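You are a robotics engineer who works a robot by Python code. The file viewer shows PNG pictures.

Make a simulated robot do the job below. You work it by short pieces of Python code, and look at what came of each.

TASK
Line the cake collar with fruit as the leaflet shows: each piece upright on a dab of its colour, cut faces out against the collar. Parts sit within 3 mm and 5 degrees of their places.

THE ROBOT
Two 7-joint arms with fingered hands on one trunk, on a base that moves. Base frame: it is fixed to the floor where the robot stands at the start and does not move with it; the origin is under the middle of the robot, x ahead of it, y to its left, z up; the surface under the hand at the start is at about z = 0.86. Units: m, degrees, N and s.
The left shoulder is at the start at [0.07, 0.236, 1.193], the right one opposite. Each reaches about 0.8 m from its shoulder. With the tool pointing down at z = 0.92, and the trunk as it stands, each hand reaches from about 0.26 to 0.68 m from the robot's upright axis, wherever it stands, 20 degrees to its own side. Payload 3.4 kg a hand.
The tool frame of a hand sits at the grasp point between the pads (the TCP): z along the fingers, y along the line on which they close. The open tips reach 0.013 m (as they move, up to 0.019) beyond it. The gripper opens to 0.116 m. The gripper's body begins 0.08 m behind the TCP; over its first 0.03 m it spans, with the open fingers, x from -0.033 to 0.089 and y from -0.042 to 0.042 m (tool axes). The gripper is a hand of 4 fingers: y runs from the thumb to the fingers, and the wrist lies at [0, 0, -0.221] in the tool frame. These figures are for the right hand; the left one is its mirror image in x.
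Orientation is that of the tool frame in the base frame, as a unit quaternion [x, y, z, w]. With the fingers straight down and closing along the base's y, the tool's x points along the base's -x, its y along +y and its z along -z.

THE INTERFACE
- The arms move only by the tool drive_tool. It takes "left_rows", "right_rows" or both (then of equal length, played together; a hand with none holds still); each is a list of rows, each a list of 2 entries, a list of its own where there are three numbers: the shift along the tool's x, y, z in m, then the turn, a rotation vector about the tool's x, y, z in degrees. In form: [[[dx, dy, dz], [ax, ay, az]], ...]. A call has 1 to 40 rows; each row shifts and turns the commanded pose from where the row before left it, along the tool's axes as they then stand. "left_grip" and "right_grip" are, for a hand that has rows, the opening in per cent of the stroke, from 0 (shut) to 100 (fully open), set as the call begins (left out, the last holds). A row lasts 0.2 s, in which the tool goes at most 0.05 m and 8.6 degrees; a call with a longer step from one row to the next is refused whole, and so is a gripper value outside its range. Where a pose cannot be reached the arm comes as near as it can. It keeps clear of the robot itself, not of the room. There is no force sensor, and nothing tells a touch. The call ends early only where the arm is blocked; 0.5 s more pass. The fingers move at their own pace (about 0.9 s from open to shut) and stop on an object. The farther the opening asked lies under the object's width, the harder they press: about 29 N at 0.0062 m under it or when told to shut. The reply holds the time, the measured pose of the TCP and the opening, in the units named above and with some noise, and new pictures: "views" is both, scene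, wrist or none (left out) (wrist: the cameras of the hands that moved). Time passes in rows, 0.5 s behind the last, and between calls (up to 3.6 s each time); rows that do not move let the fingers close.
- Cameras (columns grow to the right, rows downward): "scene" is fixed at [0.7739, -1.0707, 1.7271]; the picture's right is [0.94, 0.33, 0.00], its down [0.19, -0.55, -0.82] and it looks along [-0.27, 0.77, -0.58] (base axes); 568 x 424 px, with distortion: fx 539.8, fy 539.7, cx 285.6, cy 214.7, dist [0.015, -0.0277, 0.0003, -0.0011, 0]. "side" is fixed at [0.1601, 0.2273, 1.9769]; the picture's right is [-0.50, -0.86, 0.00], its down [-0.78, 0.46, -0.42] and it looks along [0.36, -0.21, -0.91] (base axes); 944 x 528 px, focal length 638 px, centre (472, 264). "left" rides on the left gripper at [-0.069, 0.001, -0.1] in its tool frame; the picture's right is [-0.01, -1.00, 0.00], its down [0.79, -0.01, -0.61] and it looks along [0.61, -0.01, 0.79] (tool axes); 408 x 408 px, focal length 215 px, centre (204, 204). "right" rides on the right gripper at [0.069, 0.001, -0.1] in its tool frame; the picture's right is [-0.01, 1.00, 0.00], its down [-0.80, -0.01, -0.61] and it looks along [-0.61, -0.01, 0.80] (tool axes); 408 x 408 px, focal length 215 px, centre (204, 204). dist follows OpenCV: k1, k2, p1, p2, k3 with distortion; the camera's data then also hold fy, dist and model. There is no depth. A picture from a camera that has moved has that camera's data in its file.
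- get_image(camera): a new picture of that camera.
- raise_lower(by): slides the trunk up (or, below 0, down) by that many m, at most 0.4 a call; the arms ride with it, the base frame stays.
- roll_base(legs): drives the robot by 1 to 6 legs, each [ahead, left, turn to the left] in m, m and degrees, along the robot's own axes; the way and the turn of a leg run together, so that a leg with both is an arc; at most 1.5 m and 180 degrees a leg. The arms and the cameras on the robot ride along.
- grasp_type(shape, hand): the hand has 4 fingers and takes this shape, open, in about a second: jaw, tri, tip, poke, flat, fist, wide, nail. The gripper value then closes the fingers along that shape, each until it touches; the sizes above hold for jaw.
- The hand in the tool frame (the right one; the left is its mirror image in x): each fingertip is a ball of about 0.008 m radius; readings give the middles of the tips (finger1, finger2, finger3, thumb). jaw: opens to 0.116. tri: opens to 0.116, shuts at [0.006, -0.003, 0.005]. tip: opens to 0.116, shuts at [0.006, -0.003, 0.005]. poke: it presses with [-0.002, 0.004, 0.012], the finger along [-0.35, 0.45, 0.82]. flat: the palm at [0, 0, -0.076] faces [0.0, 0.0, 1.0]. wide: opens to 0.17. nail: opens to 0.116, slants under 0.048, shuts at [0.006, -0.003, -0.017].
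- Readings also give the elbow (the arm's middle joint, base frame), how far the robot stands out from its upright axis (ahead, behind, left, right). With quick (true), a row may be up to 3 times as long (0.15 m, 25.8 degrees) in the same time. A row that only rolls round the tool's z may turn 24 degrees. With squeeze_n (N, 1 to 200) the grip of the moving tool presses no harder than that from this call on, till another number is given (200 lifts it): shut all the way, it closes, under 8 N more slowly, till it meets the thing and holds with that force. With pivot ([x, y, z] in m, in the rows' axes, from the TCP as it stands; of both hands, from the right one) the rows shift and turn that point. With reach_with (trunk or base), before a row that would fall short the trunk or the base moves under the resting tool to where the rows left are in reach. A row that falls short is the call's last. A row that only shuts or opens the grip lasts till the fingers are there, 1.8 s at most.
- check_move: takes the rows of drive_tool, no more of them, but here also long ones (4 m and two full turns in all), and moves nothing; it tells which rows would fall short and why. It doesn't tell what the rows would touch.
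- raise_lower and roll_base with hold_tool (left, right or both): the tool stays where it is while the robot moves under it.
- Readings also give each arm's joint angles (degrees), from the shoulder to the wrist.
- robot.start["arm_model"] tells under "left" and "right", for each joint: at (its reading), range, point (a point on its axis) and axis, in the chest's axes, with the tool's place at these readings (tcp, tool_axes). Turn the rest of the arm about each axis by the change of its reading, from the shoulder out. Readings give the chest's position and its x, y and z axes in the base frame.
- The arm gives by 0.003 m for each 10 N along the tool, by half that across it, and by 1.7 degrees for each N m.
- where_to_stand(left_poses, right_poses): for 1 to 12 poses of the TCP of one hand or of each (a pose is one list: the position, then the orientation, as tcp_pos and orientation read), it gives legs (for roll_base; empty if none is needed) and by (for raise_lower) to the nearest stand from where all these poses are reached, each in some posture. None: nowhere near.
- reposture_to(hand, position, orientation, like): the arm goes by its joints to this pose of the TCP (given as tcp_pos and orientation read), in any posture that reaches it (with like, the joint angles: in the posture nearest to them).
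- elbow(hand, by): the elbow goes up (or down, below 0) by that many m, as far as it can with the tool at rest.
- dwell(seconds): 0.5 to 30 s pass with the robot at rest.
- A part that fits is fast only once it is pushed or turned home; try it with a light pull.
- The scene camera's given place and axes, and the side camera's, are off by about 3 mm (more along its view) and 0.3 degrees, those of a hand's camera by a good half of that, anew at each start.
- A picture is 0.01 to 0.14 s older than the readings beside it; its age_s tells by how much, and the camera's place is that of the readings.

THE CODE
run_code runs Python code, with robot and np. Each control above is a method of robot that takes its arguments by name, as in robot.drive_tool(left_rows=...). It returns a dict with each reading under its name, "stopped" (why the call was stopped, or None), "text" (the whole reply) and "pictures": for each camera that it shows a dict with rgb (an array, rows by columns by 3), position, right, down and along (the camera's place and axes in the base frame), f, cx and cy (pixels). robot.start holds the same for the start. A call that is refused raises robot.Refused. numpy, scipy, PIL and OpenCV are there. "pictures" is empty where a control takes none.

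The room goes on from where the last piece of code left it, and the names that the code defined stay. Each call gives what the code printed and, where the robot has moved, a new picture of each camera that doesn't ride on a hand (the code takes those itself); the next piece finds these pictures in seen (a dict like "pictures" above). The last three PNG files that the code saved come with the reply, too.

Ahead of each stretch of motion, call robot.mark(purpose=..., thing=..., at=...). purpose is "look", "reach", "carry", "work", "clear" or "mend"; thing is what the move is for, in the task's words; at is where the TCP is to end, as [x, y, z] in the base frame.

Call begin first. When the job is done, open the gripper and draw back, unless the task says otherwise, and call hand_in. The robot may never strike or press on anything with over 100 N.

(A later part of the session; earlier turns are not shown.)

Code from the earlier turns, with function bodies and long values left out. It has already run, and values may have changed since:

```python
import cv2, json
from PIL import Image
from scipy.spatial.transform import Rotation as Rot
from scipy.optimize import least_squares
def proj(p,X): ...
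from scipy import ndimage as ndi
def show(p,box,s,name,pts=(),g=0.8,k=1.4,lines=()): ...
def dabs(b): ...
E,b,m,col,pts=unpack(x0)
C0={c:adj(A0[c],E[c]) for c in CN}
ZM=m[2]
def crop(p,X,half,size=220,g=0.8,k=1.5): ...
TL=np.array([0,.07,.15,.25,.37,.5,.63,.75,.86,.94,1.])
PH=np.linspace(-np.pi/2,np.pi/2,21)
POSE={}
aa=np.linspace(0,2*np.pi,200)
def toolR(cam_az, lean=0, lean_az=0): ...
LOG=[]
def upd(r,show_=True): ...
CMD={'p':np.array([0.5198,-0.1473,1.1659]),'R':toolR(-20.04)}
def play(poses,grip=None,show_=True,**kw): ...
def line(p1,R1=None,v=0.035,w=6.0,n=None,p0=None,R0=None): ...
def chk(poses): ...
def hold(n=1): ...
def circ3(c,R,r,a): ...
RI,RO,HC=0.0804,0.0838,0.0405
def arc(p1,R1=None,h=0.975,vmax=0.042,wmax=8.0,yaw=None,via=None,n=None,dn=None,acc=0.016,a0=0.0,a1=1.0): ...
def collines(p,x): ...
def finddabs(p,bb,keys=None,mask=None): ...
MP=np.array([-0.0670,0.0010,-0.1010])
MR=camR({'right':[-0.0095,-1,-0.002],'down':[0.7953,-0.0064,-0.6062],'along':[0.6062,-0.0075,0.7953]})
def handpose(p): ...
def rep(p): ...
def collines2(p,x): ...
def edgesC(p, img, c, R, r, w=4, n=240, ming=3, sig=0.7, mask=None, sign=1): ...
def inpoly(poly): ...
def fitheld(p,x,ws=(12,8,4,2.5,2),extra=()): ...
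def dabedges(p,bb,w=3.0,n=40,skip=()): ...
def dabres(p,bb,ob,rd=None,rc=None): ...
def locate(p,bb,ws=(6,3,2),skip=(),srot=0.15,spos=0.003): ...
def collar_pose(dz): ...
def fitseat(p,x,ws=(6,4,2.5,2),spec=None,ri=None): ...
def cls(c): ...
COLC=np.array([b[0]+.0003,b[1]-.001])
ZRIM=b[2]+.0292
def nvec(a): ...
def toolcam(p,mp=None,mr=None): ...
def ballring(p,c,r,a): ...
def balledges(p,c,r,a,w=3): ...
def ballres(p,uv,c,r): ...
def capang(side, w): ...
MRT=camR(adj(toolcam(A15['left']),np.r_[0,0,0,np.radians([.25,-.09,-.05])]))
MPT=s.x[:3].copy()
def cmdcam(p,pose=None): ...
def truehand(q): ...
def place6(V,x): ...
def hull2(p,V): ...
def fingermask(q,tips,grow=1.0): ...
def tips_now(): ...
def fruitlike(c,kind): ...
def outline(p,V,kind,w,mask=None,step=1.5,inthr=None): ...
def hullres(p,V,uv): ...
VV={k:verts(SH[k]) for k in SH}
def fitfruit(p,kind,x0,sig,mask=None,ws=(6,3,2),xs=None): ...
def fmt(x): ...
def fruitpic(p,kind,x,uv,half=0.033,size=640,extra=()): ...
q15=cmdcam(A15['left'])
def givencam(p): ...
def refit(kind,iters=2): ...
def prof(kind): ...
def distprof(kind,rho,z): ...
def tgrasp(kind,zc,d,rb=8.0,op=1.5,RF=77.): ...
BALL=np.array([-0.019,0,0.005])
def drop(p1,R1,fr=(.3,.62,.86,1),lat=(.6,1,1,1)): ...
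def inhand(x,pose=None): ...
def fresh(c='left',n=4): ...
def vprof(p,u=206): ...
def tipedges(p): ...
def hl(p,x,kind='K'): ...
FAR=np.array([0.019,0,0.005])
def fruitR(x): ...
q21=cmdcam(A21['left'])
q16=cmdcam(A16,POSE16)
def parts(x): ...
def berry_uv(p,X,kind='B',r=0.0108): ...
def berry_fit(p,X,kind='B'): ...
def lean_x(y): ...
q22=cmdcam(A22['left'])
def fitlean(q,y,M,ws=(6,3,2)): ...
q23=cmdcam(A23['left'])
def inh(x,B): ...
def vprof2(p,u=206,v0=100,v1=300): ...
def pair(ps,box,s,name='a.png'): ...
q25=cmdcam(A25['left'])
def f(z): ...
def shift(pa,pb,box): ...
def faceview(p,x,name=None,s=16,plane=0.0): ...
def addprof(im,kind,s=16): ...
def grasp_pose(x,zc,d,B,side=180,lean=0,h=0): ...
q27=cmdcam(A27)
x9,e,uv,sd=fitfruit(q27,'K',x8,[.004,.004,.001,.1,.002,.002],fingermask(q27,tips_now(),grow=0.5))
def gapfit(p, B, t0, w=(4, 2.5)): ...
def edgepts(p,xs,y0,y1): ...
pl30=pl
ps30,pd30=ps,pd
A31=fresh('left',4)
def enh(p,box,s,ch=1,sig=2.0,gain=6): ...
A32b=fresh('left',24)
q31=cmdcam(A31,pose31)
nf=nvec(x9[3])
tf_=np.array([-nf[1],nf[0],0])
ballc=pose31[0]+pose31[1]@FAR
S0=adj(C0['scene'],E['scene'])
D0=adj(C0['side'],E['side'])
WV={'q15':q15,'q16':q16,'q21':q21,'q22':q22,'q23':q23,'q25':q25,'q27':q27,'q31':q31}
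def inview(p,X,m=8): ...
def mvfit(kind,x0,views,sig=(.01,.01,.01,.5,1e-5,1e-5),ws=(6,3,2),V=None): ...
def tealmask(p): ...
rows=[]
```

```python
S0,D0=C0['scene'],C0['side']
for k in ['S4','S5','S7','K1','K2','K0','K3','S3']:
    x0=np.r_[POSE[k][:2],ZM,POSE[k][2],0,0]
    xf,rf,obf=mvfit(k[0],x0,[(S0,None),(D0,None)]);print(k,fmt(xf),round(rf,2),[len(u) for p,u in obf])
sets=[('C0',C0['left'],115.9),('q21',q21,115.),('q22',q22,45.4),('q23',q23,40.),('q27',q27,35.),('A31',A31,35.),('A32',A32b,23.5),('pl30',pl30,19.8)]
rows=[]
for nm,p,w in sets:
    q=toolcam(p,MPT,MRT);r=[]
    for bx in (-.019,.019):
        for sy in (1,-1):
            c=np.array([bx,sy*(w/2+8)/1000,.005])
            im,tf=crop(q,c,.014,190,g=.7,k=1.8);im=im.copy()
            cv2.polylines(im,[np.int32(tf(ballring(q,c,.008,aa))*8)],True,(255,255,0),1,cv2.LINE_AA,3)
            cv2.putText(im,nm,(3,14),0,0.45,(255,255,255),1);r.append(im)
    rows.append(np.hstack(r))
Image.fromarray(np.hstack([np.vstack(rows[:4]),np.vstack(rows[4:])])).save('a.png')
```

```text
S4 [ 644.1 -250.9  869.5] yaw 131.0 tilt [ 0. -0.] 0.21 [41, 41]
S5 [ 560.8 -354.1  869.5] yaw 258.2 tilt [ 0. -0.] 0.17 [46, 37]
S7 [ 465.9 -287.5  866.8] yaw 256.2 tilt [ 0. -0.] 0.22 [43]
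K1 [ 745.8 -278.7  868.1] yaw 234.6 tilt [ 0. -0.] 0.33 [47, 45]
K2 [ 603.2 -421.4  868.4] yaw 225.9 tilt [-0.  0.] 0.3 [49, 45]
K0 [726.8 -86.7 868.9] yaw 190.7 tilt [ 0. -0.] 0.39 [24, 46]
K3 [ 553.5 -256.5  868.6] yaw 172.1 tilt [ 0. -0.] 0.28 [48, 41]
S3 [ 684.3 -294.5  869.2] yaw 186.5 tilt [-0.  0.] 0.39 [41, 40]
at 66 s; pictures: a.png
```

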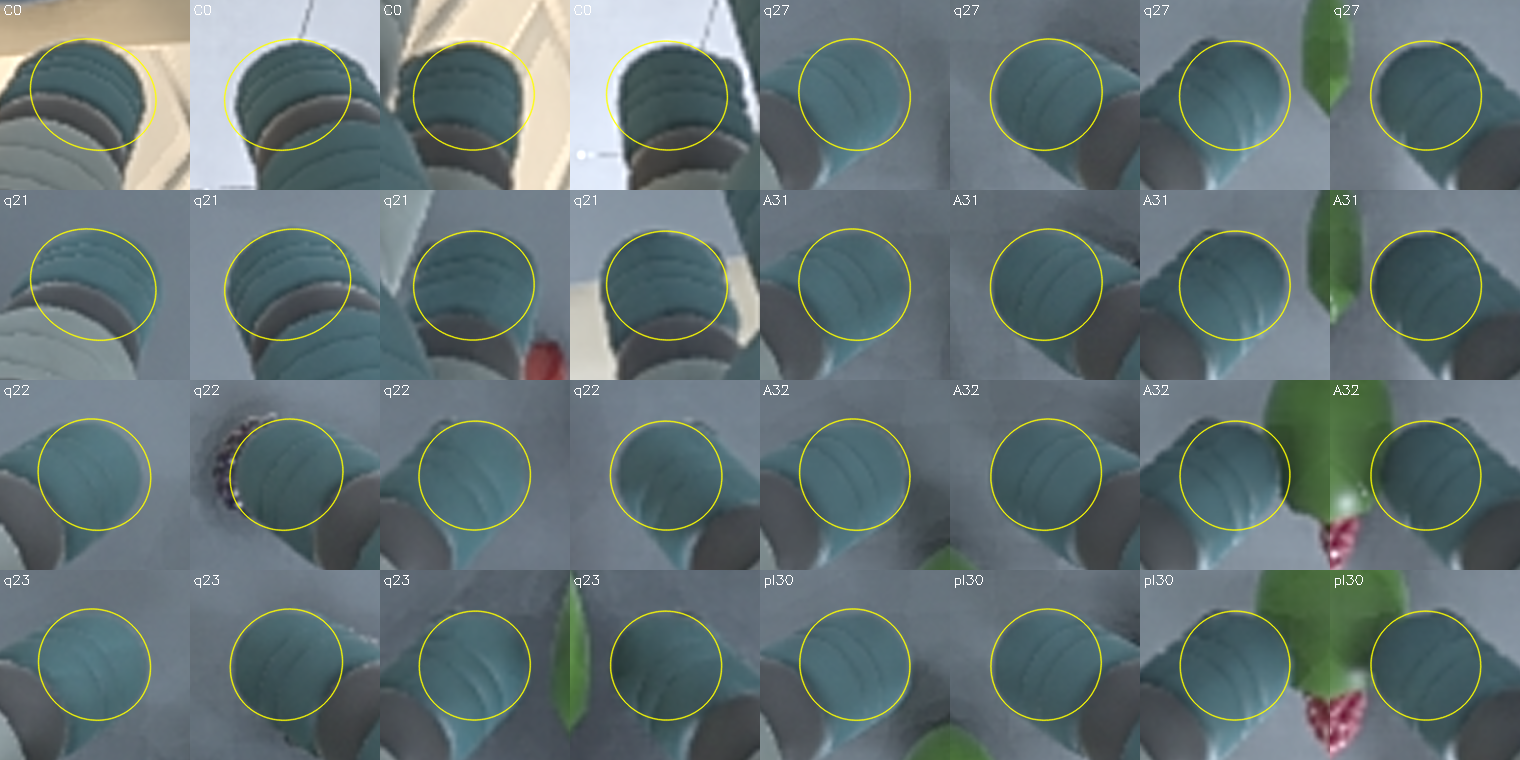

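```python
def tipuv(q,c,sy,w,ws=3.0):
    a=np.radians(np.linspace(-100,20,25) if w<80 else np.linspace(-120,5,25));a=a if sy>0 else np.pi-a
    img=ndi.gaussian_filter(q['f32'],(.4,.4,0));u=ballring(q,c,.0076,a);nn=u-proj(q,c);nn/=np.linalg.norm(nn,axis=1,keepdims=True);s=np.arange(-ws,ws+.01,.1)
    pr=np.stack([ndi.map_coordinates(img[...,j],[u[:,1,None]+nn[:,1,None]*s-.5,u[:,0,None]+nn[:,0,None]*s-.5],order=3) for j in range(3)],-1)
    d=np.gradient(pr[...,0],s,axis=1);k=d.argmax(1);ok=(k>2)&(k<len(s)-3)&(d.max(1)>3.0)
    return (u+nn*s[k][:,None])[ok]
sets=[('C0',C0['left'],116.,1),('q21',q21,112.6,1),('q22',q22,46.3,1),('q23',q23,39.5,1),('q27',q27,36.,1),('A31',A31,35.,1),('A32',A32b,23.5,0),('pl30',pl30,19.8,0)]
G0=dict(position=MP,R=np.array(MR))
def camof(p,x):
    return toolcam(p,MP+x[:3],np.array(MR)@Rot.from_rotvec(x[3:6]).as_matrix().T)
print(MP,MR)
x=np.r_[MPT-MP,0,0,0,.0076,np.zeros(len(sets))]
for it in range(3):
    ob=[]
    for i,(nm,p,w,far) in enumerate(sets):
        q=camof(p,x)
        for bx in ((-.019,.019) if far else (-.019,)):
            for sy in (1,-1):
                c=np.array([bx,sy*(w/2+8)/1000+sy*x[7+i]/2,.0048]);uv=tipuv(q,c,sy,w)
                if len(uv): ob.append((i,bx,sy,uv))
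    al=np.array(MR)[2]
    def fr(x):
        o=[]
        for i,bx,sy,uv in ob:
            nm,p,w,far=sets[i];c=np.array([bx,sy*(w/2+8)/1000+sy*x[7+i]/2,.0048]);o.append(ballres(camof(p,x),uv,c,x[6])/1.2)
        dl=x[:3]@al;o+=[(x[:3]-dl*al)/.0012,[dl/.003],x[3:6]/np.radians(.15),x[7:]/np.array([.0003,.0007,.0007,.0007,.0005,.0003,.0003,.0003])]
        return np.concatenate(o)
    s=least_squares(fr,x,loss='soft_l1',x_scale=np.r_[[.001]*3,[.002]*3,.001,[.001]*len(sets)]);x=s.x
    print('pos',((MP+x[:3])*1000).round(2),'along',round(x[:3]@al*1000,2),'rot',np.degrees(x[3:6]).round(2),'r',x[6]*1000,'dw',(x[7:]*1000).round(1),'rms px',np.sqrt(np.mean(s.fun[:-15]**2))*1.2)
print('sd',np.sqrt(np.diag(np.linalg.inv(s.jac.T@s.jac)))[:7]*1000)
for i,bx,sy,uv in ob:
    nm,p,w,far=sets[i];c=np.array([bx,sy*(w/2+8)/1000+sy*x[7+i]/2,.0048]);r_=ballres(camof(p,x),uv,c,x[6]);print(nm,bx,sy,len(uv),r_[:8].mean().round(2),r_[-8:].mean().round(2),end=' | ')
xm=x.copy()
```

```text
[-0.067  0.001 -0.101] [[-0.0096 -1.     -0.002 ]
 [ 0.7953 -0.0064 -0.6062]
 [ 0.6062 -0.0074  0.7953]]
pos [ -68.96    0.19 -100.11] along -0.47 rot [-0.46  0.04  0.15] r 7.478126986701364 dw [ 1.7 -0.3 -0.1  0.3  0.1 -0.  -0.  -0.1] rms px 0.5194564342989164
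pos [ -69.02    0.11 -100.01] along -0.43 rot [-0.49  0.07  0.16] r 7.4924558437147155 dw [ 1.8 -0.3 -0.1  0.3  0.1  0.   0.  -0.1] rms px 0.4934792427817203
pos [ -69.02    0.08 -100.01] along -0.43 rot [-0.5   0.08  0.17] r 7.488611130271397 dw [ 1.7 -0.2 -0.1  0.3  0.1  0.  -0.  -0.1] rms px 0.5008161216911404
sd [0.2673 0.3437 0.4444 2.4107 2.7435 1.3879 0.0933]
C0 -0.019 1 25 0.26 0.06 | C0 -0.019 -1 25 0.12 -0.17 | C0 0.019 1 25 0.12 -0.2 | C0 0.019 -1 25 0.08 -0.22 | q21 -0.019 1 25 0.26 0.55 | q21 -0.019 -1 25 1.07 -1.47 | q21 0.019 1 25 0.56 -0.05 | q21 0.019 -1 25 0.76 0.38 | q22 -0.019 1 25 -0.09 -0.22 | q22 -0.019 -1 19 0.91 0.9 | q22 0.019 1 21 0.27 0.05 | q22 0.019 -1 25 0.06 -0.2 | q23 -0.019 1 25 -1.0 0.53 | q23 -0.019 -1 25 -0.21 -0.46 | q23 0.019 1 14 -0.86 -0.06 | q23 0.019 -1 25 -0.25 0.41 | q27 -0.019 1 25 0.04 -0.45 | q27 -0.019 -1 25 -0.15 0.22 | q27 0.019 1 25 0.36 0.16 | q27 0.019 -1 25 -0.23 -0.18 | A31 -0.019 1 25 -0.06 0.1 | A31 -0.019 -1 25 -0.06 -0.02 | A31 0.019 1 25 -0.06 -0.02 | A31 0.019 -1 25 0.19 0.06 | A32 -0.019 1 24 -0.99 -0.58 | A32 -0.019 -1 25 0.1 0.63 | pl30 -0.019 1 25 -0.22 0.6 | pl30 -0.019 -1 25 -0.15 -0.38 |
at 66 s; pictures: none, as the robot has not moved
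```

```python
p1=CMD['p']+[0,0,0.006]
robot.mark(purpose='carry',thing='kiwi half',at=[float(v) for v in p1])
play(line(p1,n=2))
A33=fresh('left',2); T33=tips_now()
print(np.array(T33)[:,:3]*1000)
print(vprof2(A32b),vprof2(A33))
Image.fromarray(np.hstack([show(v,(160,150,250,250),8,None,g=0.7,k=1.6) for v in (A32b,A33)])).save('a.png')
```

```text
t 66.5 stop None p [ 0.5753 -0.2515  0.912 ] camaz 2.06 z [ 0.  0. -1.] w 0.0242 q [88.5, 25.1, -98.3, 86.0, -90.9, 80.9, -6.9] base [0.0745, -0.1534, -19.9] chest [0.0771, -0.154, 1.1946]
   err mm [0.8 1.2 0.2] deg [-0.    0.    0.15]
[[-18.3  19.7   4.1]
 [ 18.6  19.5   4.9]
 [ 19.5 -19.    3.7]
 [-19.3 -20.1   5.3]]
[178.58 224.59] [175.2  218.82]
at 67 s; pictures: scene, side, a.png
```

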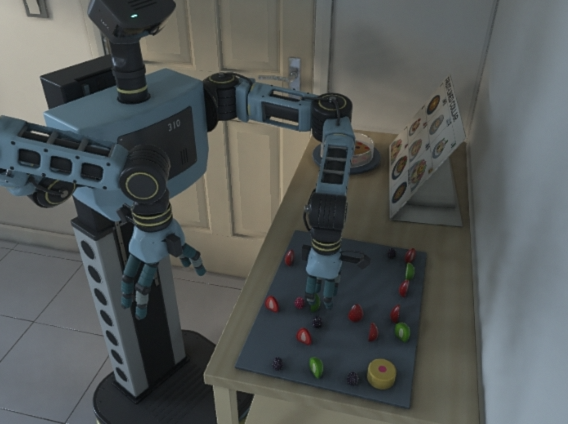

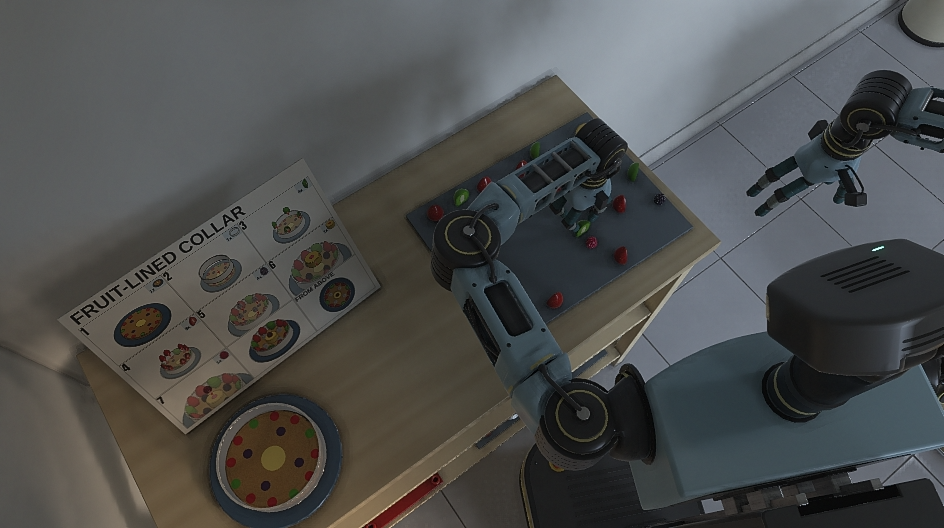

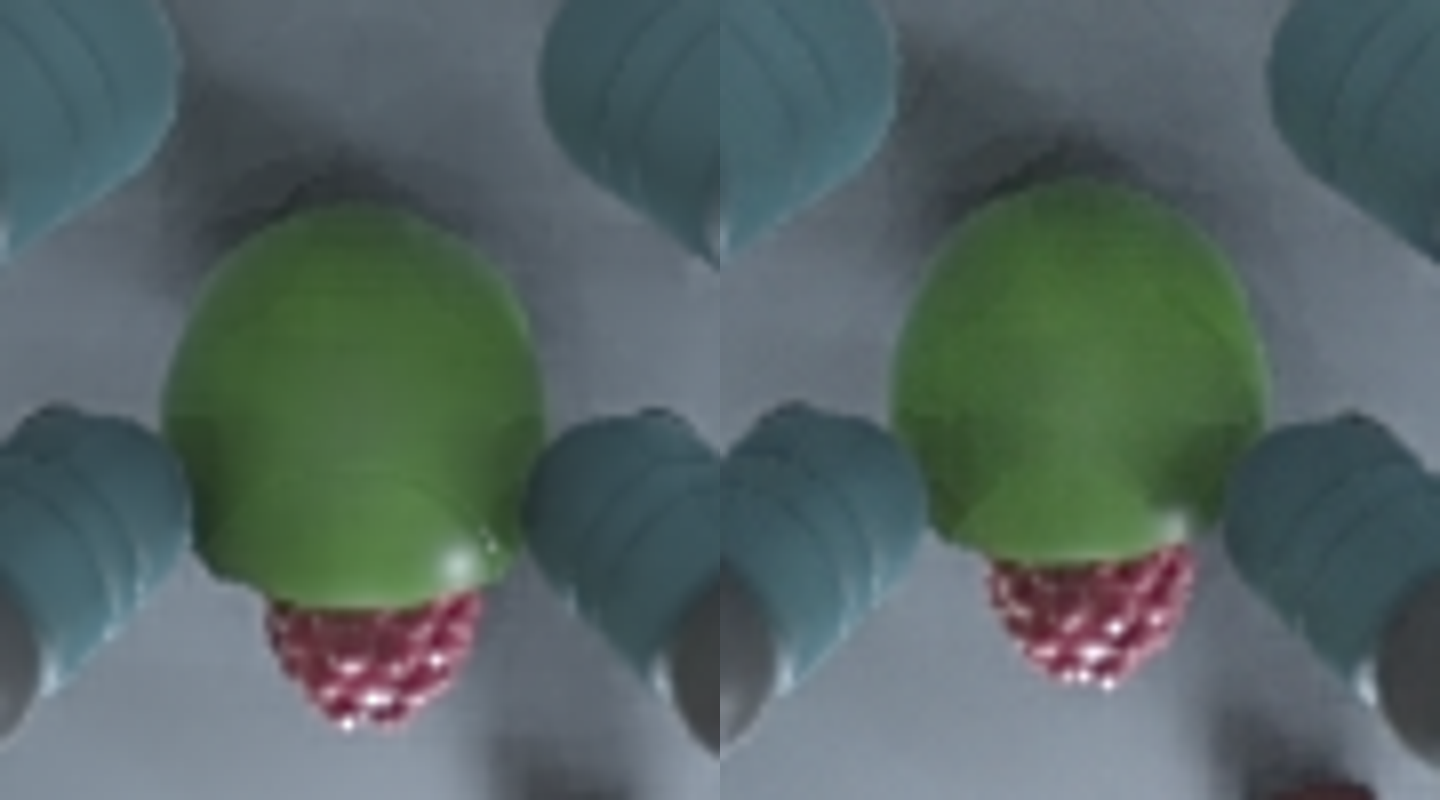

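```python
p1=CMD['p']-0.0031*nvec(x9[3])+[0,0,-0.012]
robot.mark(purpose='mend',thing='kiwi half',at=[float(v) for v in p1])
play(hold(1)+line(p1,n=3),grip=36/1.16)
A34=fresh('left',4); pose34=(CMD['p'].copy(),CMD['R'].copy())
play(hold(1),grip=25.3/1.16)
A35=fresh('left',4); T35=tips_now()
print(np.array(T35)[:,:3]*1000)
print(vprof2(A34),vprof2(A35))
Image.fromarray(np.hstack([show(v,(160,150,250,250),8,None,g=0.7,k=1.6) for v in (A34,A35)])).save('a.png')
```

```text
t 68.0 stop None p [ 0.5765 -0.2524  0.9006] camaz 1.95 z [-0.002 -0.002 -1.   ] w 0.0356 q [87.3, 24.7, -98.9, 84.7, -91.7, 79.8, -7.6] base [0.0745, -0.1534, -19.9] chest [0.0771, -0.154, 1.1946]
   err mm [-1.1  0.2  0.8] deg [-0.12  0.11  0.04]
t 69.0 stop None p [ 0.5763 -0.2526  0.9006] camaz 2.06 z [ 0.002  0.    -1.   ] w 0.0248 q [87.3, 24.6, -98.9, 84.8, -91.7, 79.7, -7.5] base [0.0745, -0.1534, -19.9] chest [0.077, -0.154, 1.1946]
   err mm [-1.3  0.   0.8] deg [ 0.   -0.11  0.15]
[[-18.5  18.7   4.1]
 [ 19.1  21.9   4.4]
 [ 18.6 -21.5   6. ]
 [-19.1 -19.6   5.4]]
[187.24 235.  ] [187.77 235.54]
at 69 s; pictures: scene, side, a.png
```

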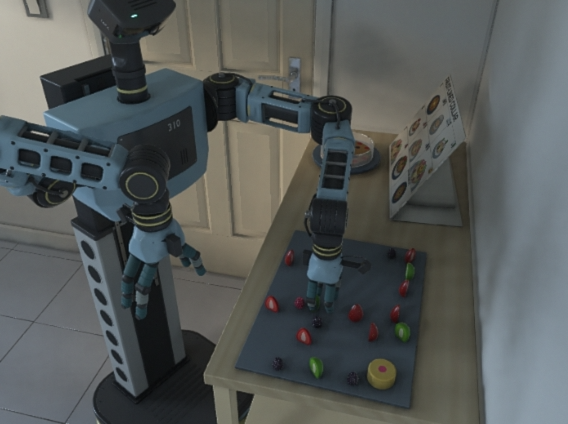

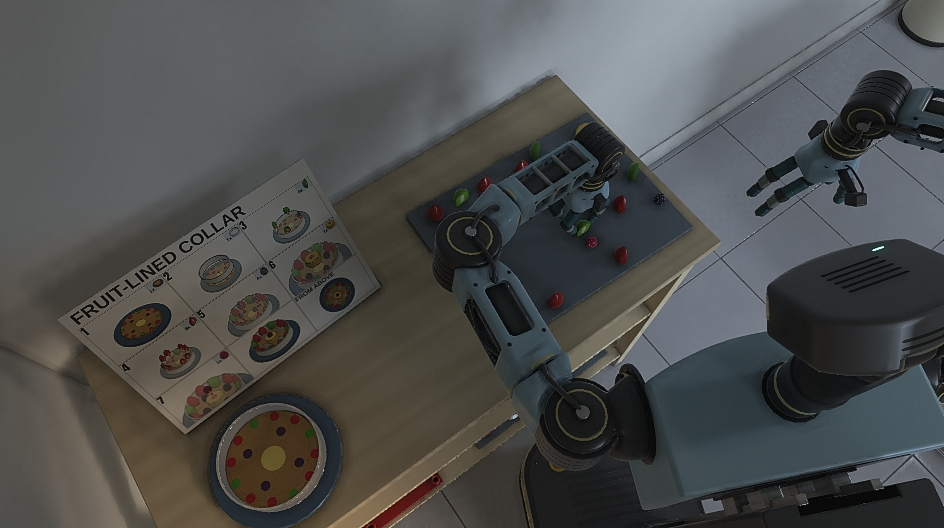

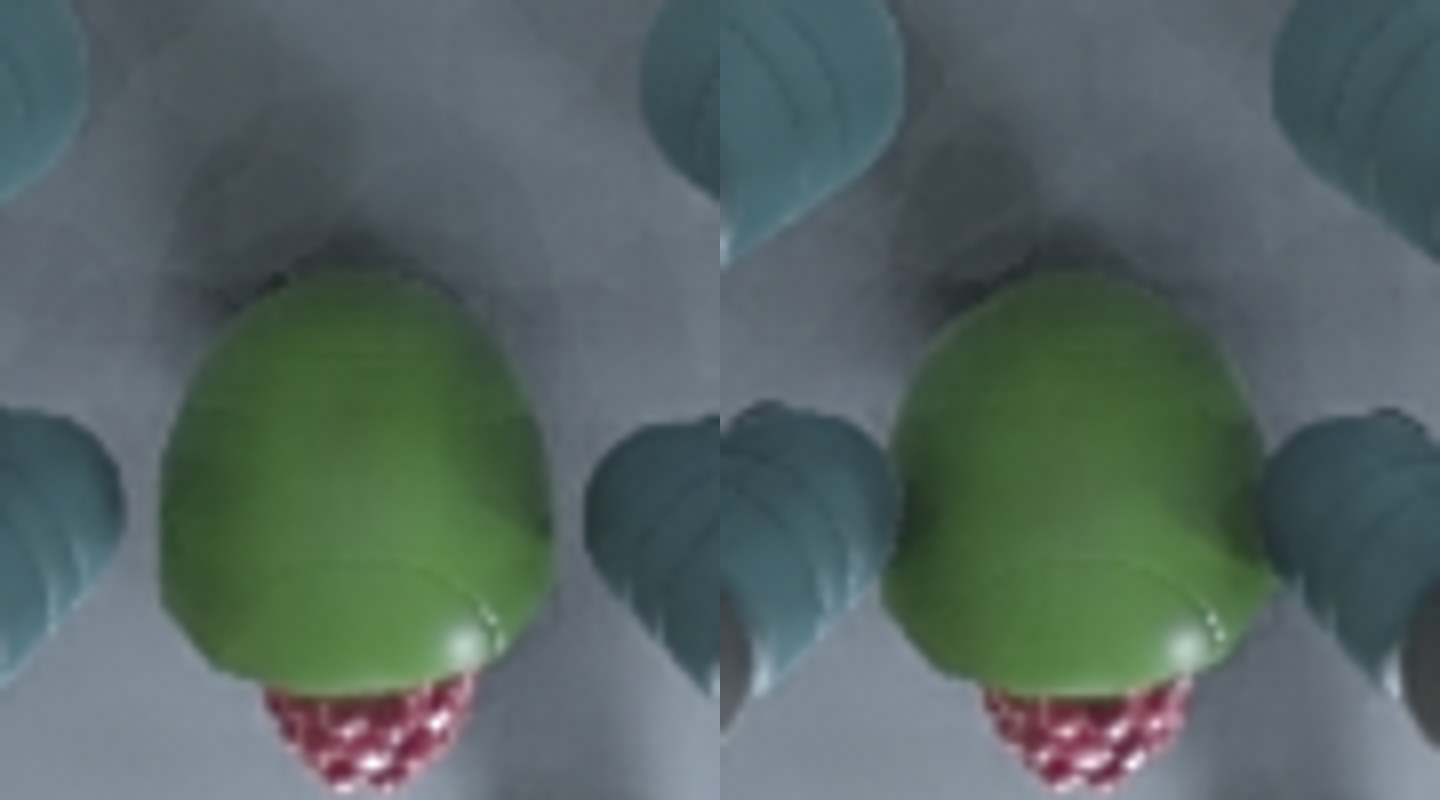

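```python
A35b=fresh('left',6); print(vprof2(A35b))
p1=CMD['p']+[0,0,0.008]
robot.mark(purpose='carry',thing='kiwi half',at=[float(v) for v in p1])
play(line(p1,n=2))
A36=fresh('left',2); T36=tips_now()
print(np.array(T36)[:,:3]*1000)
print(vprof2(A36))
Image.fromarray(np.hstack([show(v,(160,150,250,250),8,None,g=0.7,k=1.6) for v in (A35b,A36)])).save('a.png')
```

```text
[187.98 235.54]
t 70.0 stop None p [ 0.5771 -0.2518  0.9075] camaz 2.06 z [ 0.002  0.    -1.   ] w 0.0249 q [88.0, 24.8, -98.4, 85.1, -91.2, 80.5, -7.4] base [0.0745, -0.1534, -19.9] chest [0.0771, -0.154, 1.1946]
   err mm [-0.5  0.8 -0.3] deg [ 0.   -0.11  0.15]
[[-19.8  20.4   4.9]
 [ 19.7  21.5   5.3]
 [ 18.8 -20.8   4.8]
 [-19.5 -20.1   4.5]]
[187.28 235.41]
at 70 s; pictures: scene, side, a.png
```

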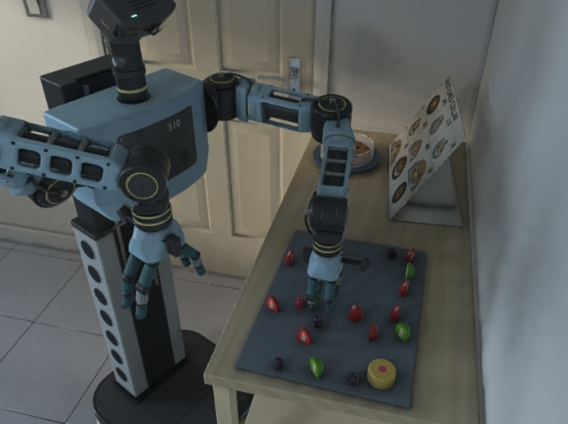

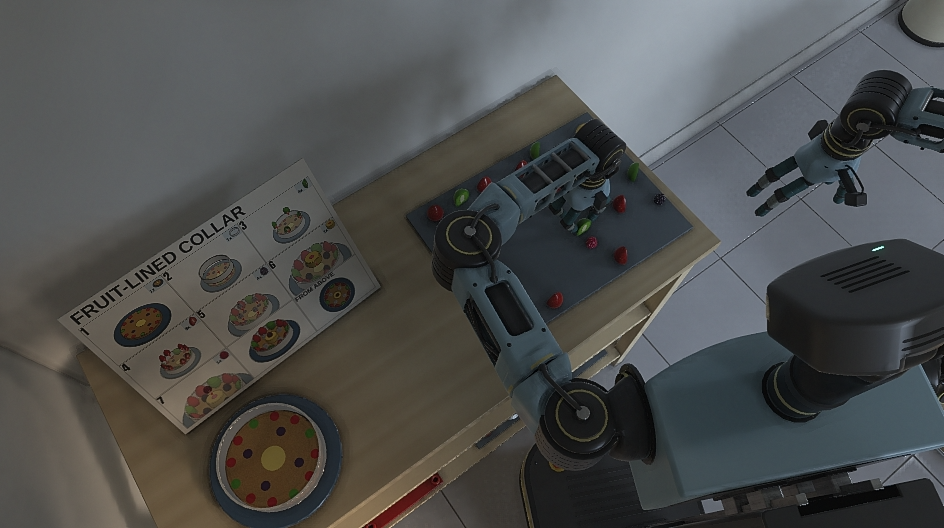

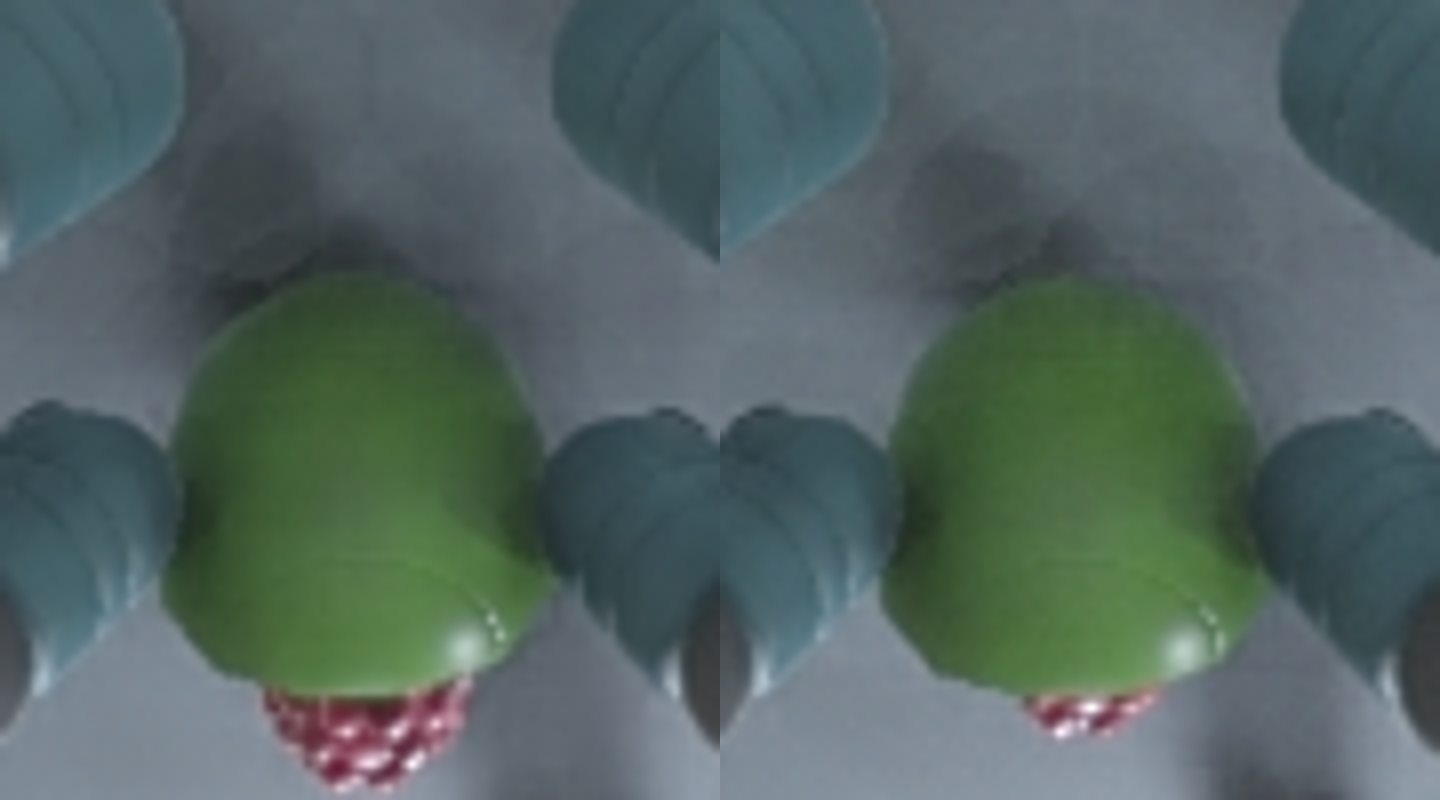

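```python
def edgesw(p,v,u0=170,u1=242):
    L=fruitlike(p['f32'][v-1:v+2].mean(0),'K');i=np.nonzero(L[u0:u1]>0.14)[0]+u0;a_,c_=i.min(),i.max()
    return np.round([a_+.5-(L[a_]-.14)/(L[a_]-L[a_-1]),c_+.5+(L[c_]-.14)/(L[c_]-L[c_+1])],2)
A37=fresh('left',6)
for v in (A34,A35,A35b,A36,A37): print(vprof2(v),edgesw(v,213),edgesw(v,224),edgesw(v,198),gapfit(v,BALL,.0205))
r=robot.get_image(camera='left'); print(r.keys(), r.get('t'))
```

```text
[187.24 235.  ] [180.97 226.89] [182.35 227.  ] [186.21 223.43] [[21.11, 8.09], [-20.2, 2.31]]
[187.77 235.54] [184.94 224.78] [182.03 227.45] [186.34 222.74] [[19.93, 3.75], [-20.3, 4.48]]
[187.98 235.54] [185.   224.95] [181.88 227.45] [186.49 222.81] [[19.96, 3.77], [-20.33, 4.6]]
[187.28 235.41] [185.75 223.41] [182.22 227.24] [186.23 223.26] [[20.9, 4.2], [-20.82, 4.81]]
[187.29 235.43] [185.56 223.21] [182.41 227.22] [186.2  223.19] [[20.95, 4.36], [-20.84, 4.72]]
dict_keys(['stopped', 'text', 'taken', 'pictures']) None
at 70 s; pictures: none, as the robot has not moved
```

```python
upd(robot.dwell(seconds=2.0))
A38=fresh('left',6); print(np.array(tips_now())[:,:3]*1000)
for v in (A37,A38): print(vprof2(v),edgesw(v,213),edgesw(v,224),edgesw(v,198),gapfit(v,BALL,.0205))
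Image.fromarray(np.hstack([show(v,(160,150,250,250),8,None,g=0.7,k=1.6) for v in (A37,A38)])).save('a.png')
```

```text
t 72.0 stop None p [ 0.5771 -0.2518  0.9074] camaz 2.06 z [ 0.002  0.    -1.   ] w 0.0245 q [87.9, 24.8, -98.4, 85.1, -91.3, 80.5, -7.4] base [0.0745, -0.1534, -19.9] chest [0.0771, -0.154, 1.1946]
[[-19.8  20.4   4.9]
 [ 19.7  21.5   5.3]
 [ 18.8 -20.8   4.8]
 [-19.5 -20.1   4.5]]
[187.29 235.43] [185.56 223.21] [182.41 227.22] [186.2  223.19] [[20.95, 4.36], [-20.84, 4.72]]
[187.34 235.44] [185.04 223.59] [182.25 227.29] [186.32 223.28] [[20.91, 4.28], [-20.87, 4.91]]
at 72 s; pictures: scene, side, a.png
```

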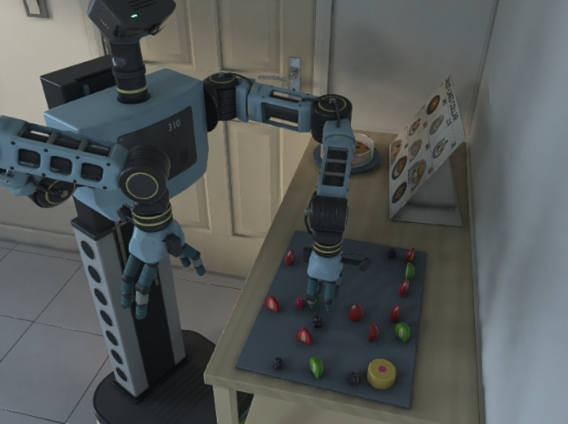

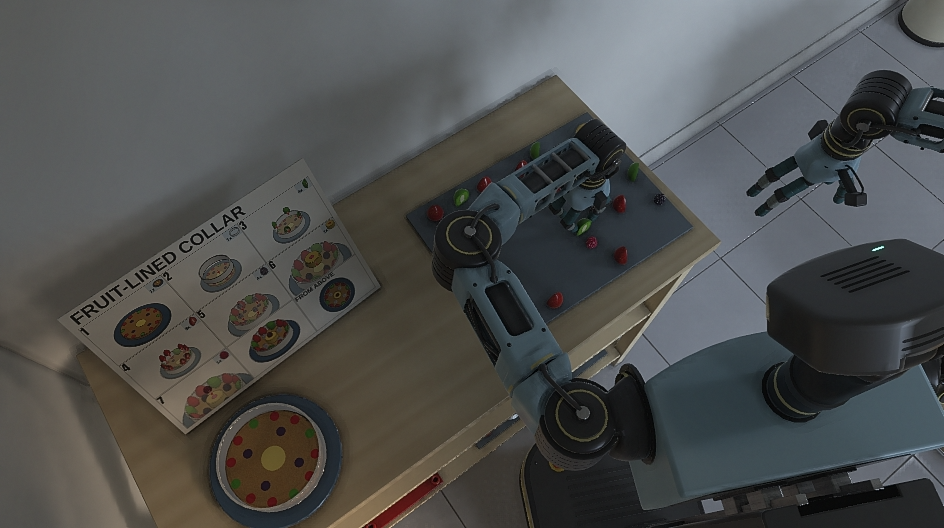

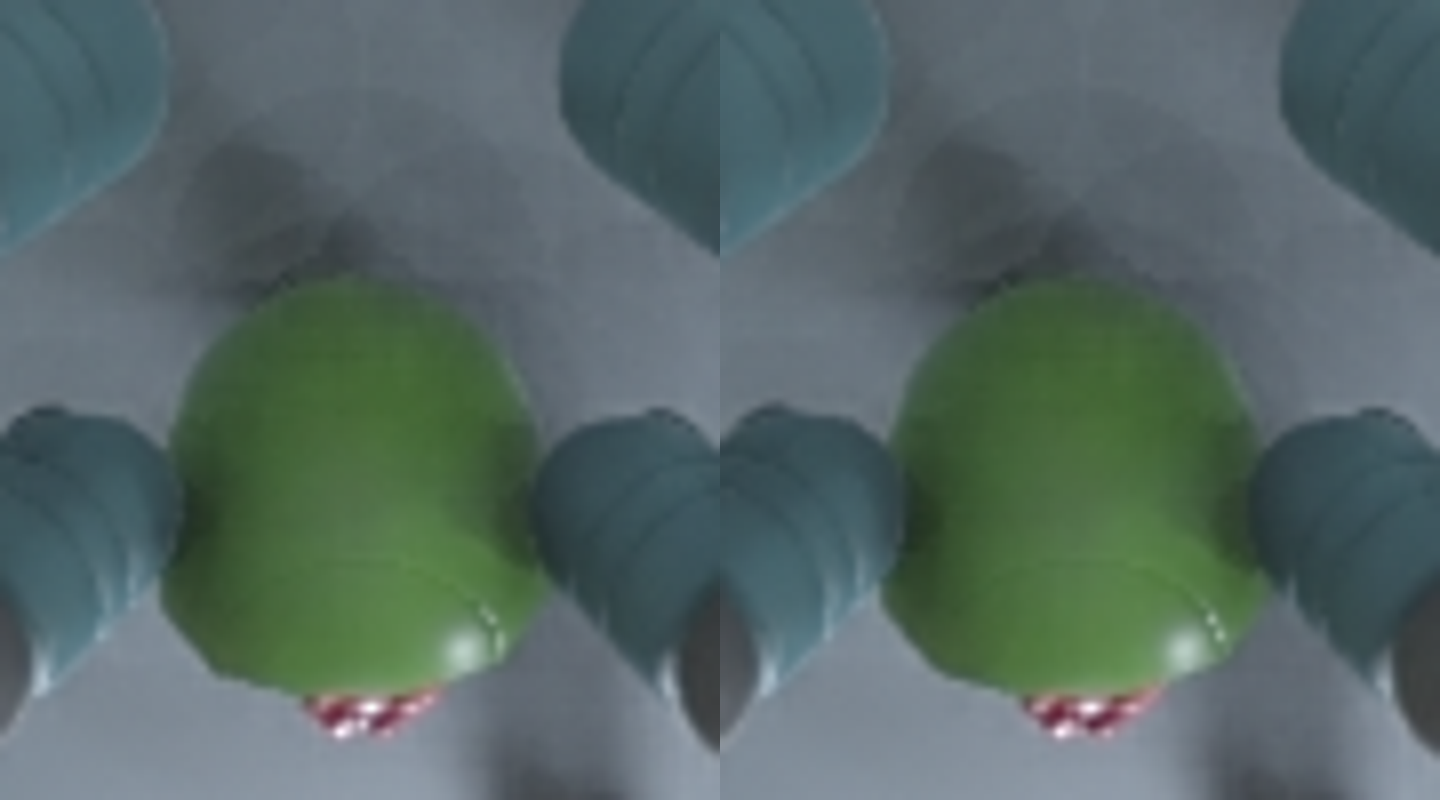

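```python
ZF=0.8645
def lathe(zs,rs):
    return np.concatenate([np.c_[-r*np.cos(PH),r*np.sin(PH),np.full(len(PH),z)] for z,r in zip(zs,rs)])*1e-3
q34=cmdcam(A34,pose34)
xk=np.r_[ballc[:2]+0.0062*nf[:2]+0.0008*tf_[:2],ZF,x9[3],0,0]
kz=np.array([0,3,7,12,18,24,30.1,37.5,39.6,40.6]);kr=np.array([10,13,15,16.3,16.8,16.6,16.1,11.1,7,1.])
v=np.r_[kr,kz[6:],0,0,0,0]
def kparts(v):
    z=np.r_[kz[:6],v[10:14]];V=lathe(z,v[:10])
    xa=xk+np.r_[v[14]*1e-3*tf_,v[15]*.01,0,0];xb=xa+np.r_[v[16]*1e-3*tf_+v[17]*1e-3*nf,0,0,0];return z,V,xa,xb
for w in (4,2.5,2):
    z,V,xa,xb=kparts(v)
    ob=[(q31,outline(q31,place6(V,xa),'K',w,step=1),0),(q34,outline(q34,place6(V,xb),'K',w,step=1),1)]
    def fr(v):
        z,V,xa,xb=kparts(v);sl=np.diff(v[:10])/np.diff(z)
        return np.r_[np.concatenate([hullres(p,place6(V,[xa,xb][i]),u) for p,u,i in ob])/.3,(v[:10]-kr)/np.r_[1,1,1,1,1,.5,.3,.3,2,2],(v[10:14]-kz[6:])/.4,v[14]/2,v[15]/5,v[16:]/1.,np.maximum(np.diff(sl),0)*30,np.diff(sl[:6])/.3]
    s=least_squares(fr,v,loss='soft_l1');v=s.x
z,V,xa,xb=kparts(v);print(z.round(1),v[:10].round(1),v[14:].round(2),fmt(xa))
PROF={'K':(z,v[:10].copy())};VV['K']=V
Image.fromarray(np.hstack([fruitpic(p,'K',[xa,xb][i],u,.028,520) for p,u,i in ob])).save('a.png')
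def to_tool(x,pose):
    t,R=pose;return R.T@(x[:3]-t),R.T@fruitR(x)
def from_tool(h,pose):
    t,R=pose;M=R@h[1];a=np.arctan2(M[1,0],M[0,0]);rv=Rot.from_matrix(M@Rot.from_euler('z',a).as_matrix().T).as_rotvec();return np.r_[t+R@h[0],a+rv[2],rv[0],rv[1]]
H0=to_tool(xb,pose34);print('in hand at grasp',H0[0]*1000)
q38=cmdcam(A38);x0=from_tool(H0,(CMD['p'],CMD['R']))
x,rms,uv,sd=fitfruit(q38,'K',x0,[.002,.002,.002,.1,.1,.1],fingermask(q38,tips_now(),1),ws=(3,2));print(fmt(x0),'->',fmt(x),rms,sd,inh(x,FAR))
HK=to_tool(x,(CMD['p'],CMD['R']))
```

```text
[ 0.   3.   7.  12.  18.  24.  29.9 37.2 39.9 41.2] [12.1 14.5 16.1 16.7 17.3 16.9 16.  11.3  6.8  3.7] [ 0.19  1.58 -1.02  0.45] [ 549.3 -254.6  864.5] yaw 183.3 tilt [0. 0.]
in hand at grasp [28.753 -0.055 35.3  ]
[ 548.8 -253.6  872.5] yaw 183.3 tilt [-0.  0.] -> [ 548.8 -253.4  873.5] yaw 184.0 tilt [0.3 1.6] 0.17805206439261737 [0.0004 0.0003 0.0009 0.0306 0.0196 0.0158] [-8.9  0.3 29.6]
at 72 s; pictures: a.png
```

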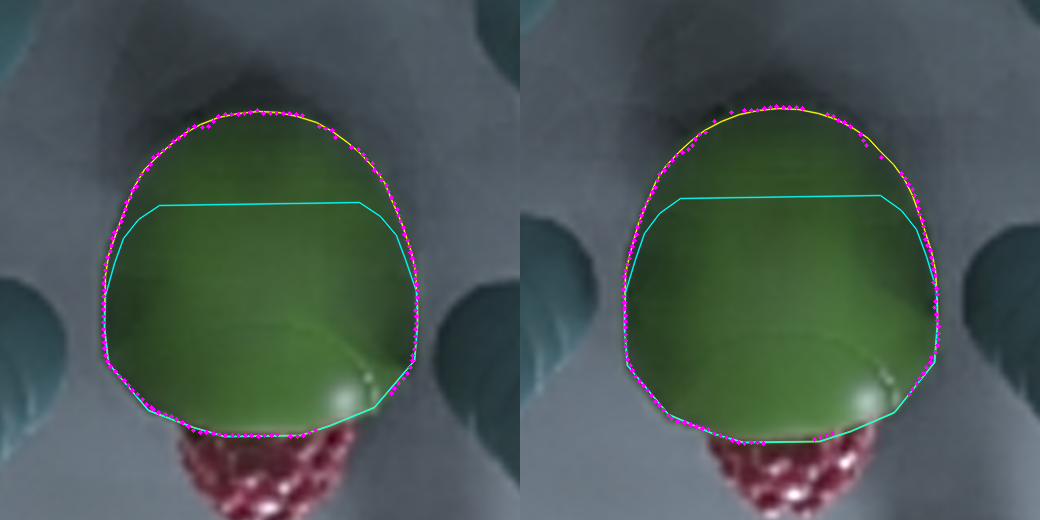

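```python
def slot(k,r=0.0765,h=0.0,bb=None):
    bb=b if bb is None else bb
    a=bb[3]+np.radians(30*k);return np.r_[bb[0]+r*np.cos(a),bb[1]+r*np.sin(a),bb[2]+h,a,0,0]
def hand_for(x,H):
    R=fruitR(x)@H[1].T;return x[:3]-R@H[0],R
def hand_vert(x,H,R0=None):
    # hand upright; only yaw and position follow the fruit
    a=np.degrees(x[3]);R=toolR(a+180);M=R@H[1];da=np.degrees(np.arctan2(M[1,0],M[0,0]))-a;da=(da+180)%360-180
    R=toolR(a+180-da);return x[:3]-R@H[0],R
p1,R1=hand_vert(slot(9,0.071,0.040),H0)
print(p1)
path=arc(p1,R1,h=0.975,vmax=0.042,via=[(0.55,0.05,0.985)])
print(len(path)); chk(path)
print(np.array([p for p,R in path]).round(3))
```

```text
[0.4145 0.4267 0.9635]
22
[[ 0.578 -0.253  0.914]
 [ 0.578 -0.253  0.934]
 [ 0.576 -0.238  0.962]
 [ 0.573 -0.201  0.975]
 [ 0.569 -0.161  0.978]
 [ 0.566 -0.121  0.979]
 [ 0.562 -0.082  0.981]
 [ 0.558 -0.042  0.982]
 [ 0.554 -0.002  0.983]
 [ 0.547  0.037  0.984]
 [ 0.538  0.076  0.984]
 [ 0.527  0.114  0.983]
 [ 0.513  0.151  0.982]
 [ 0.5    0.189  0.981]
 [ 0.487  0.226  0.98 ]
 [ 0.473  0.264  0.979]
 [ 0.46   0.301  0.978]
 [ 0.446  0.339  0.977]
 [ 0.433  0.376  0.976]
 [ 0.421  0.408  0.974]
 [ 0.415  0.426  0.97 ]
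 [ 0.414  0.427  0.964]]
at 72 s; pictures: scene, side
```

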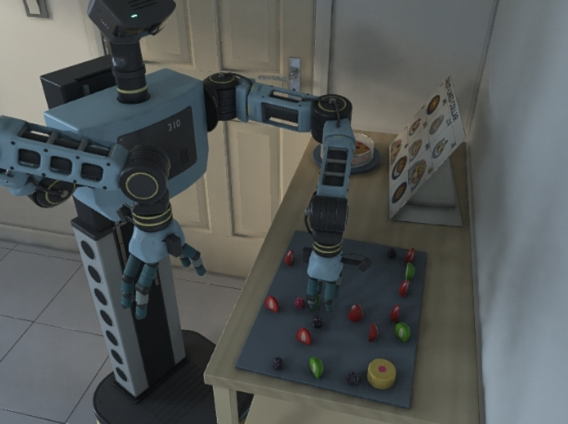

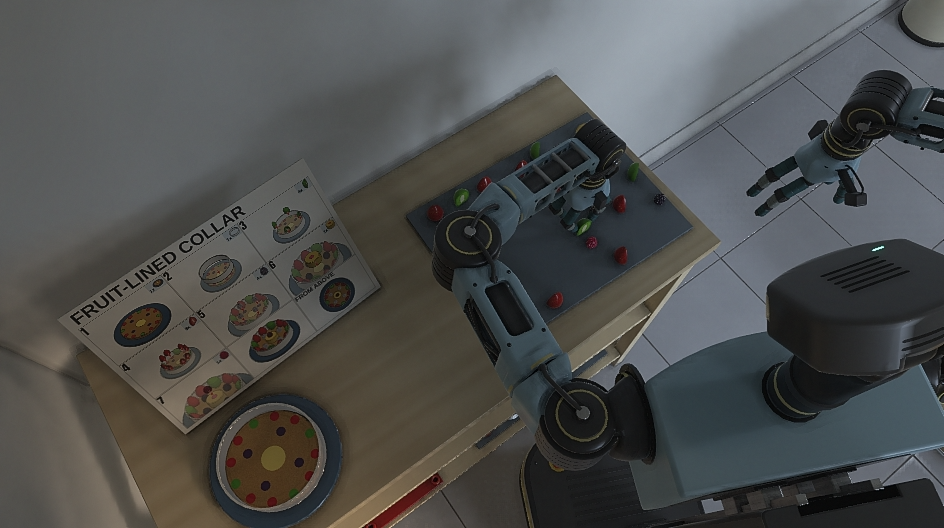

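```python
c_=chk(path);print(c_)
if 'short' not in c_ or 'no row' in c_.lower() or 'none' in c_.lower():
    robot.mark(purpose='carry',thing='kiwi half',at=[float(v) for v in p1])
    play(path)
    A39=fresh('left',6); pose39=(CMD['p'].copy(),CMD['R'].copy())
    print(vprof2(A39,v0=170,v1=250),edgesw(A39,213),edgesw(A39,224),edgesw(A39,198))
    q39=cmdcam(A39)
    show(q39,(0,0,408,408),2.4,'a.png',lines=[proj(q39,circ3(np.r_[COLC,ZRIM],np.eye(3),RI,aa))],pts=[proj(q39,np.array(list(dabs(b).values())))] if isinstance(dabs(b),dict) else [])
```

```text
every row is in reach
t 77.8 stop None p [0.4135 0.4271 0.966 ] camaz 4.01 z [-0.0019 -0.0041 -1.    ] w 0.0249 q [99.0, 134.6, -93.0, 96.4, -95.8, 94.3, -104.3] base [0.0745, -0.1534, -19.9] chest [0.0769, -0.1513, 1.1961]
   err mm [-1.   0.4  2.5] deg [-0.23  0.11 -0.04]
[192.36 235.78] [189.44 218.83] [187.66 226.45] [186.44 222.68]
at 78 s; pictures: scene, side, a.png
```

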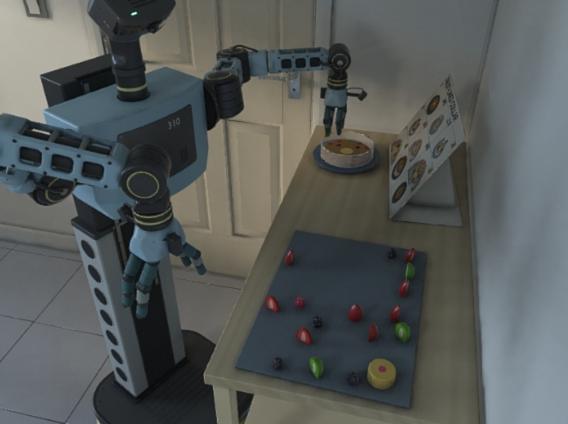

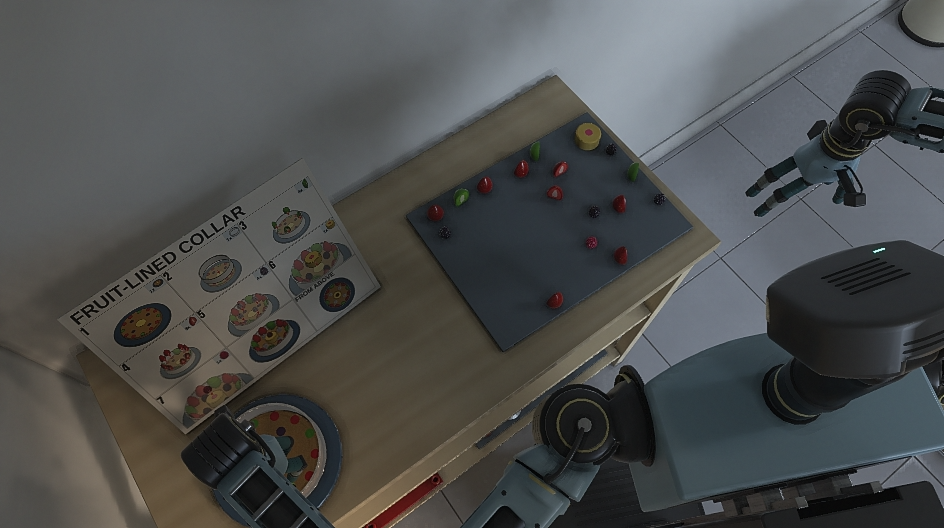

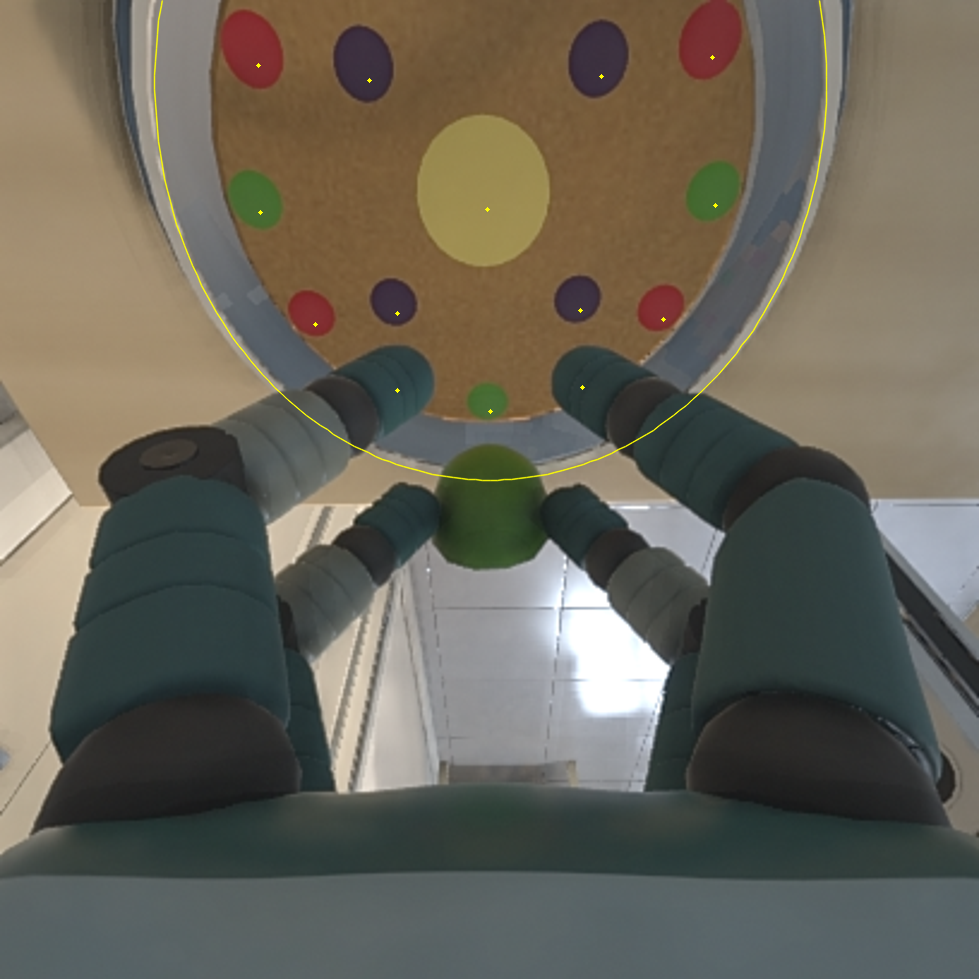

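```python
print(dabs(b).keys())
A39=fresh('left',12); q39=cmdcam(A39)
g=dict(q39);g['position']=q39['position']+[-0.0045,-0.001,0.001]
L39,info,ob=locate(g,b,spos=0.006,srot=0.3)
print(info,(L39['position']-q39['position'])*1000)
x0=from_tool(HK,pose39)
x,rms,uv,sd=fitfruit(q39,'K',x0,[.002,.002,.002,.1,.1,.1],fingermask(q39,tips_now(),1),ws=(3,2));print(fmt(x0),'->',fmt(x),rms,sd,inh(x,FAR))
im1=fruitpic(q39,'K',x,uv,.028,500); im0=show(A38,(174,176,238,240),500/64,None,g=.7,k=1.6); im2=show(A39,(174,176,238,240),500/64,None,g=.7,k=1.9)
Image.fromarray(np.hstack([im0,im2,im1])).save('b.png')
show(L39,(40,0,370,220),4.5,'a.png',lines=[proj(L39,circ3(np.r_[COLC,ZRIM],np.eye(3),RI,aa)),proj(L39,circ3(np.r_[COLC,ZRIM],np.eye(3),RO,aa)),proj(L39,circ3(b[:3],np.eye(3),.0787,aa))],pts=[np.concatenate([u for k,u in ob])])
```

```text
dict_keys(['c', 'o0', 'o1', 'o2', 'o3', 'o4', 'o5', 'o6', 'o7', 'o8', 'o9', 'o10', 'o11', 'b0', 'b1', 'b2', 'b3'])
{'shift': array([ 2.1169, -0.5544, -0.1442]), 'rot': array([-0.2419, -0.1048,  0.0044]), 'rms': np.float64(0.18722676236545097), 'n': {'c': 80, 'o0': 34, 'o1': 32, 'o5': 32, 'o6': 33, 'o7': 33, 'o9': 32, 'o11': 35, 'b0': 40, 'b1': 40, 'b2': 40, 'b3': 40}} [-2.3831 -1.5544  0.8558]
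[385.8 424.8 929.2] yaw 186.1 tilt [0.3 1.6] -> [385.2 424.7 929.1] yaw 186.9 tilt [-0.1  2.2] 0.1694195520571962 [0.0005 0.0003 0.0012 0.0266 0.0221 0.0174] [-9.2  0.5 29.7]
at 78 s; pictures: b.png, a.png
```

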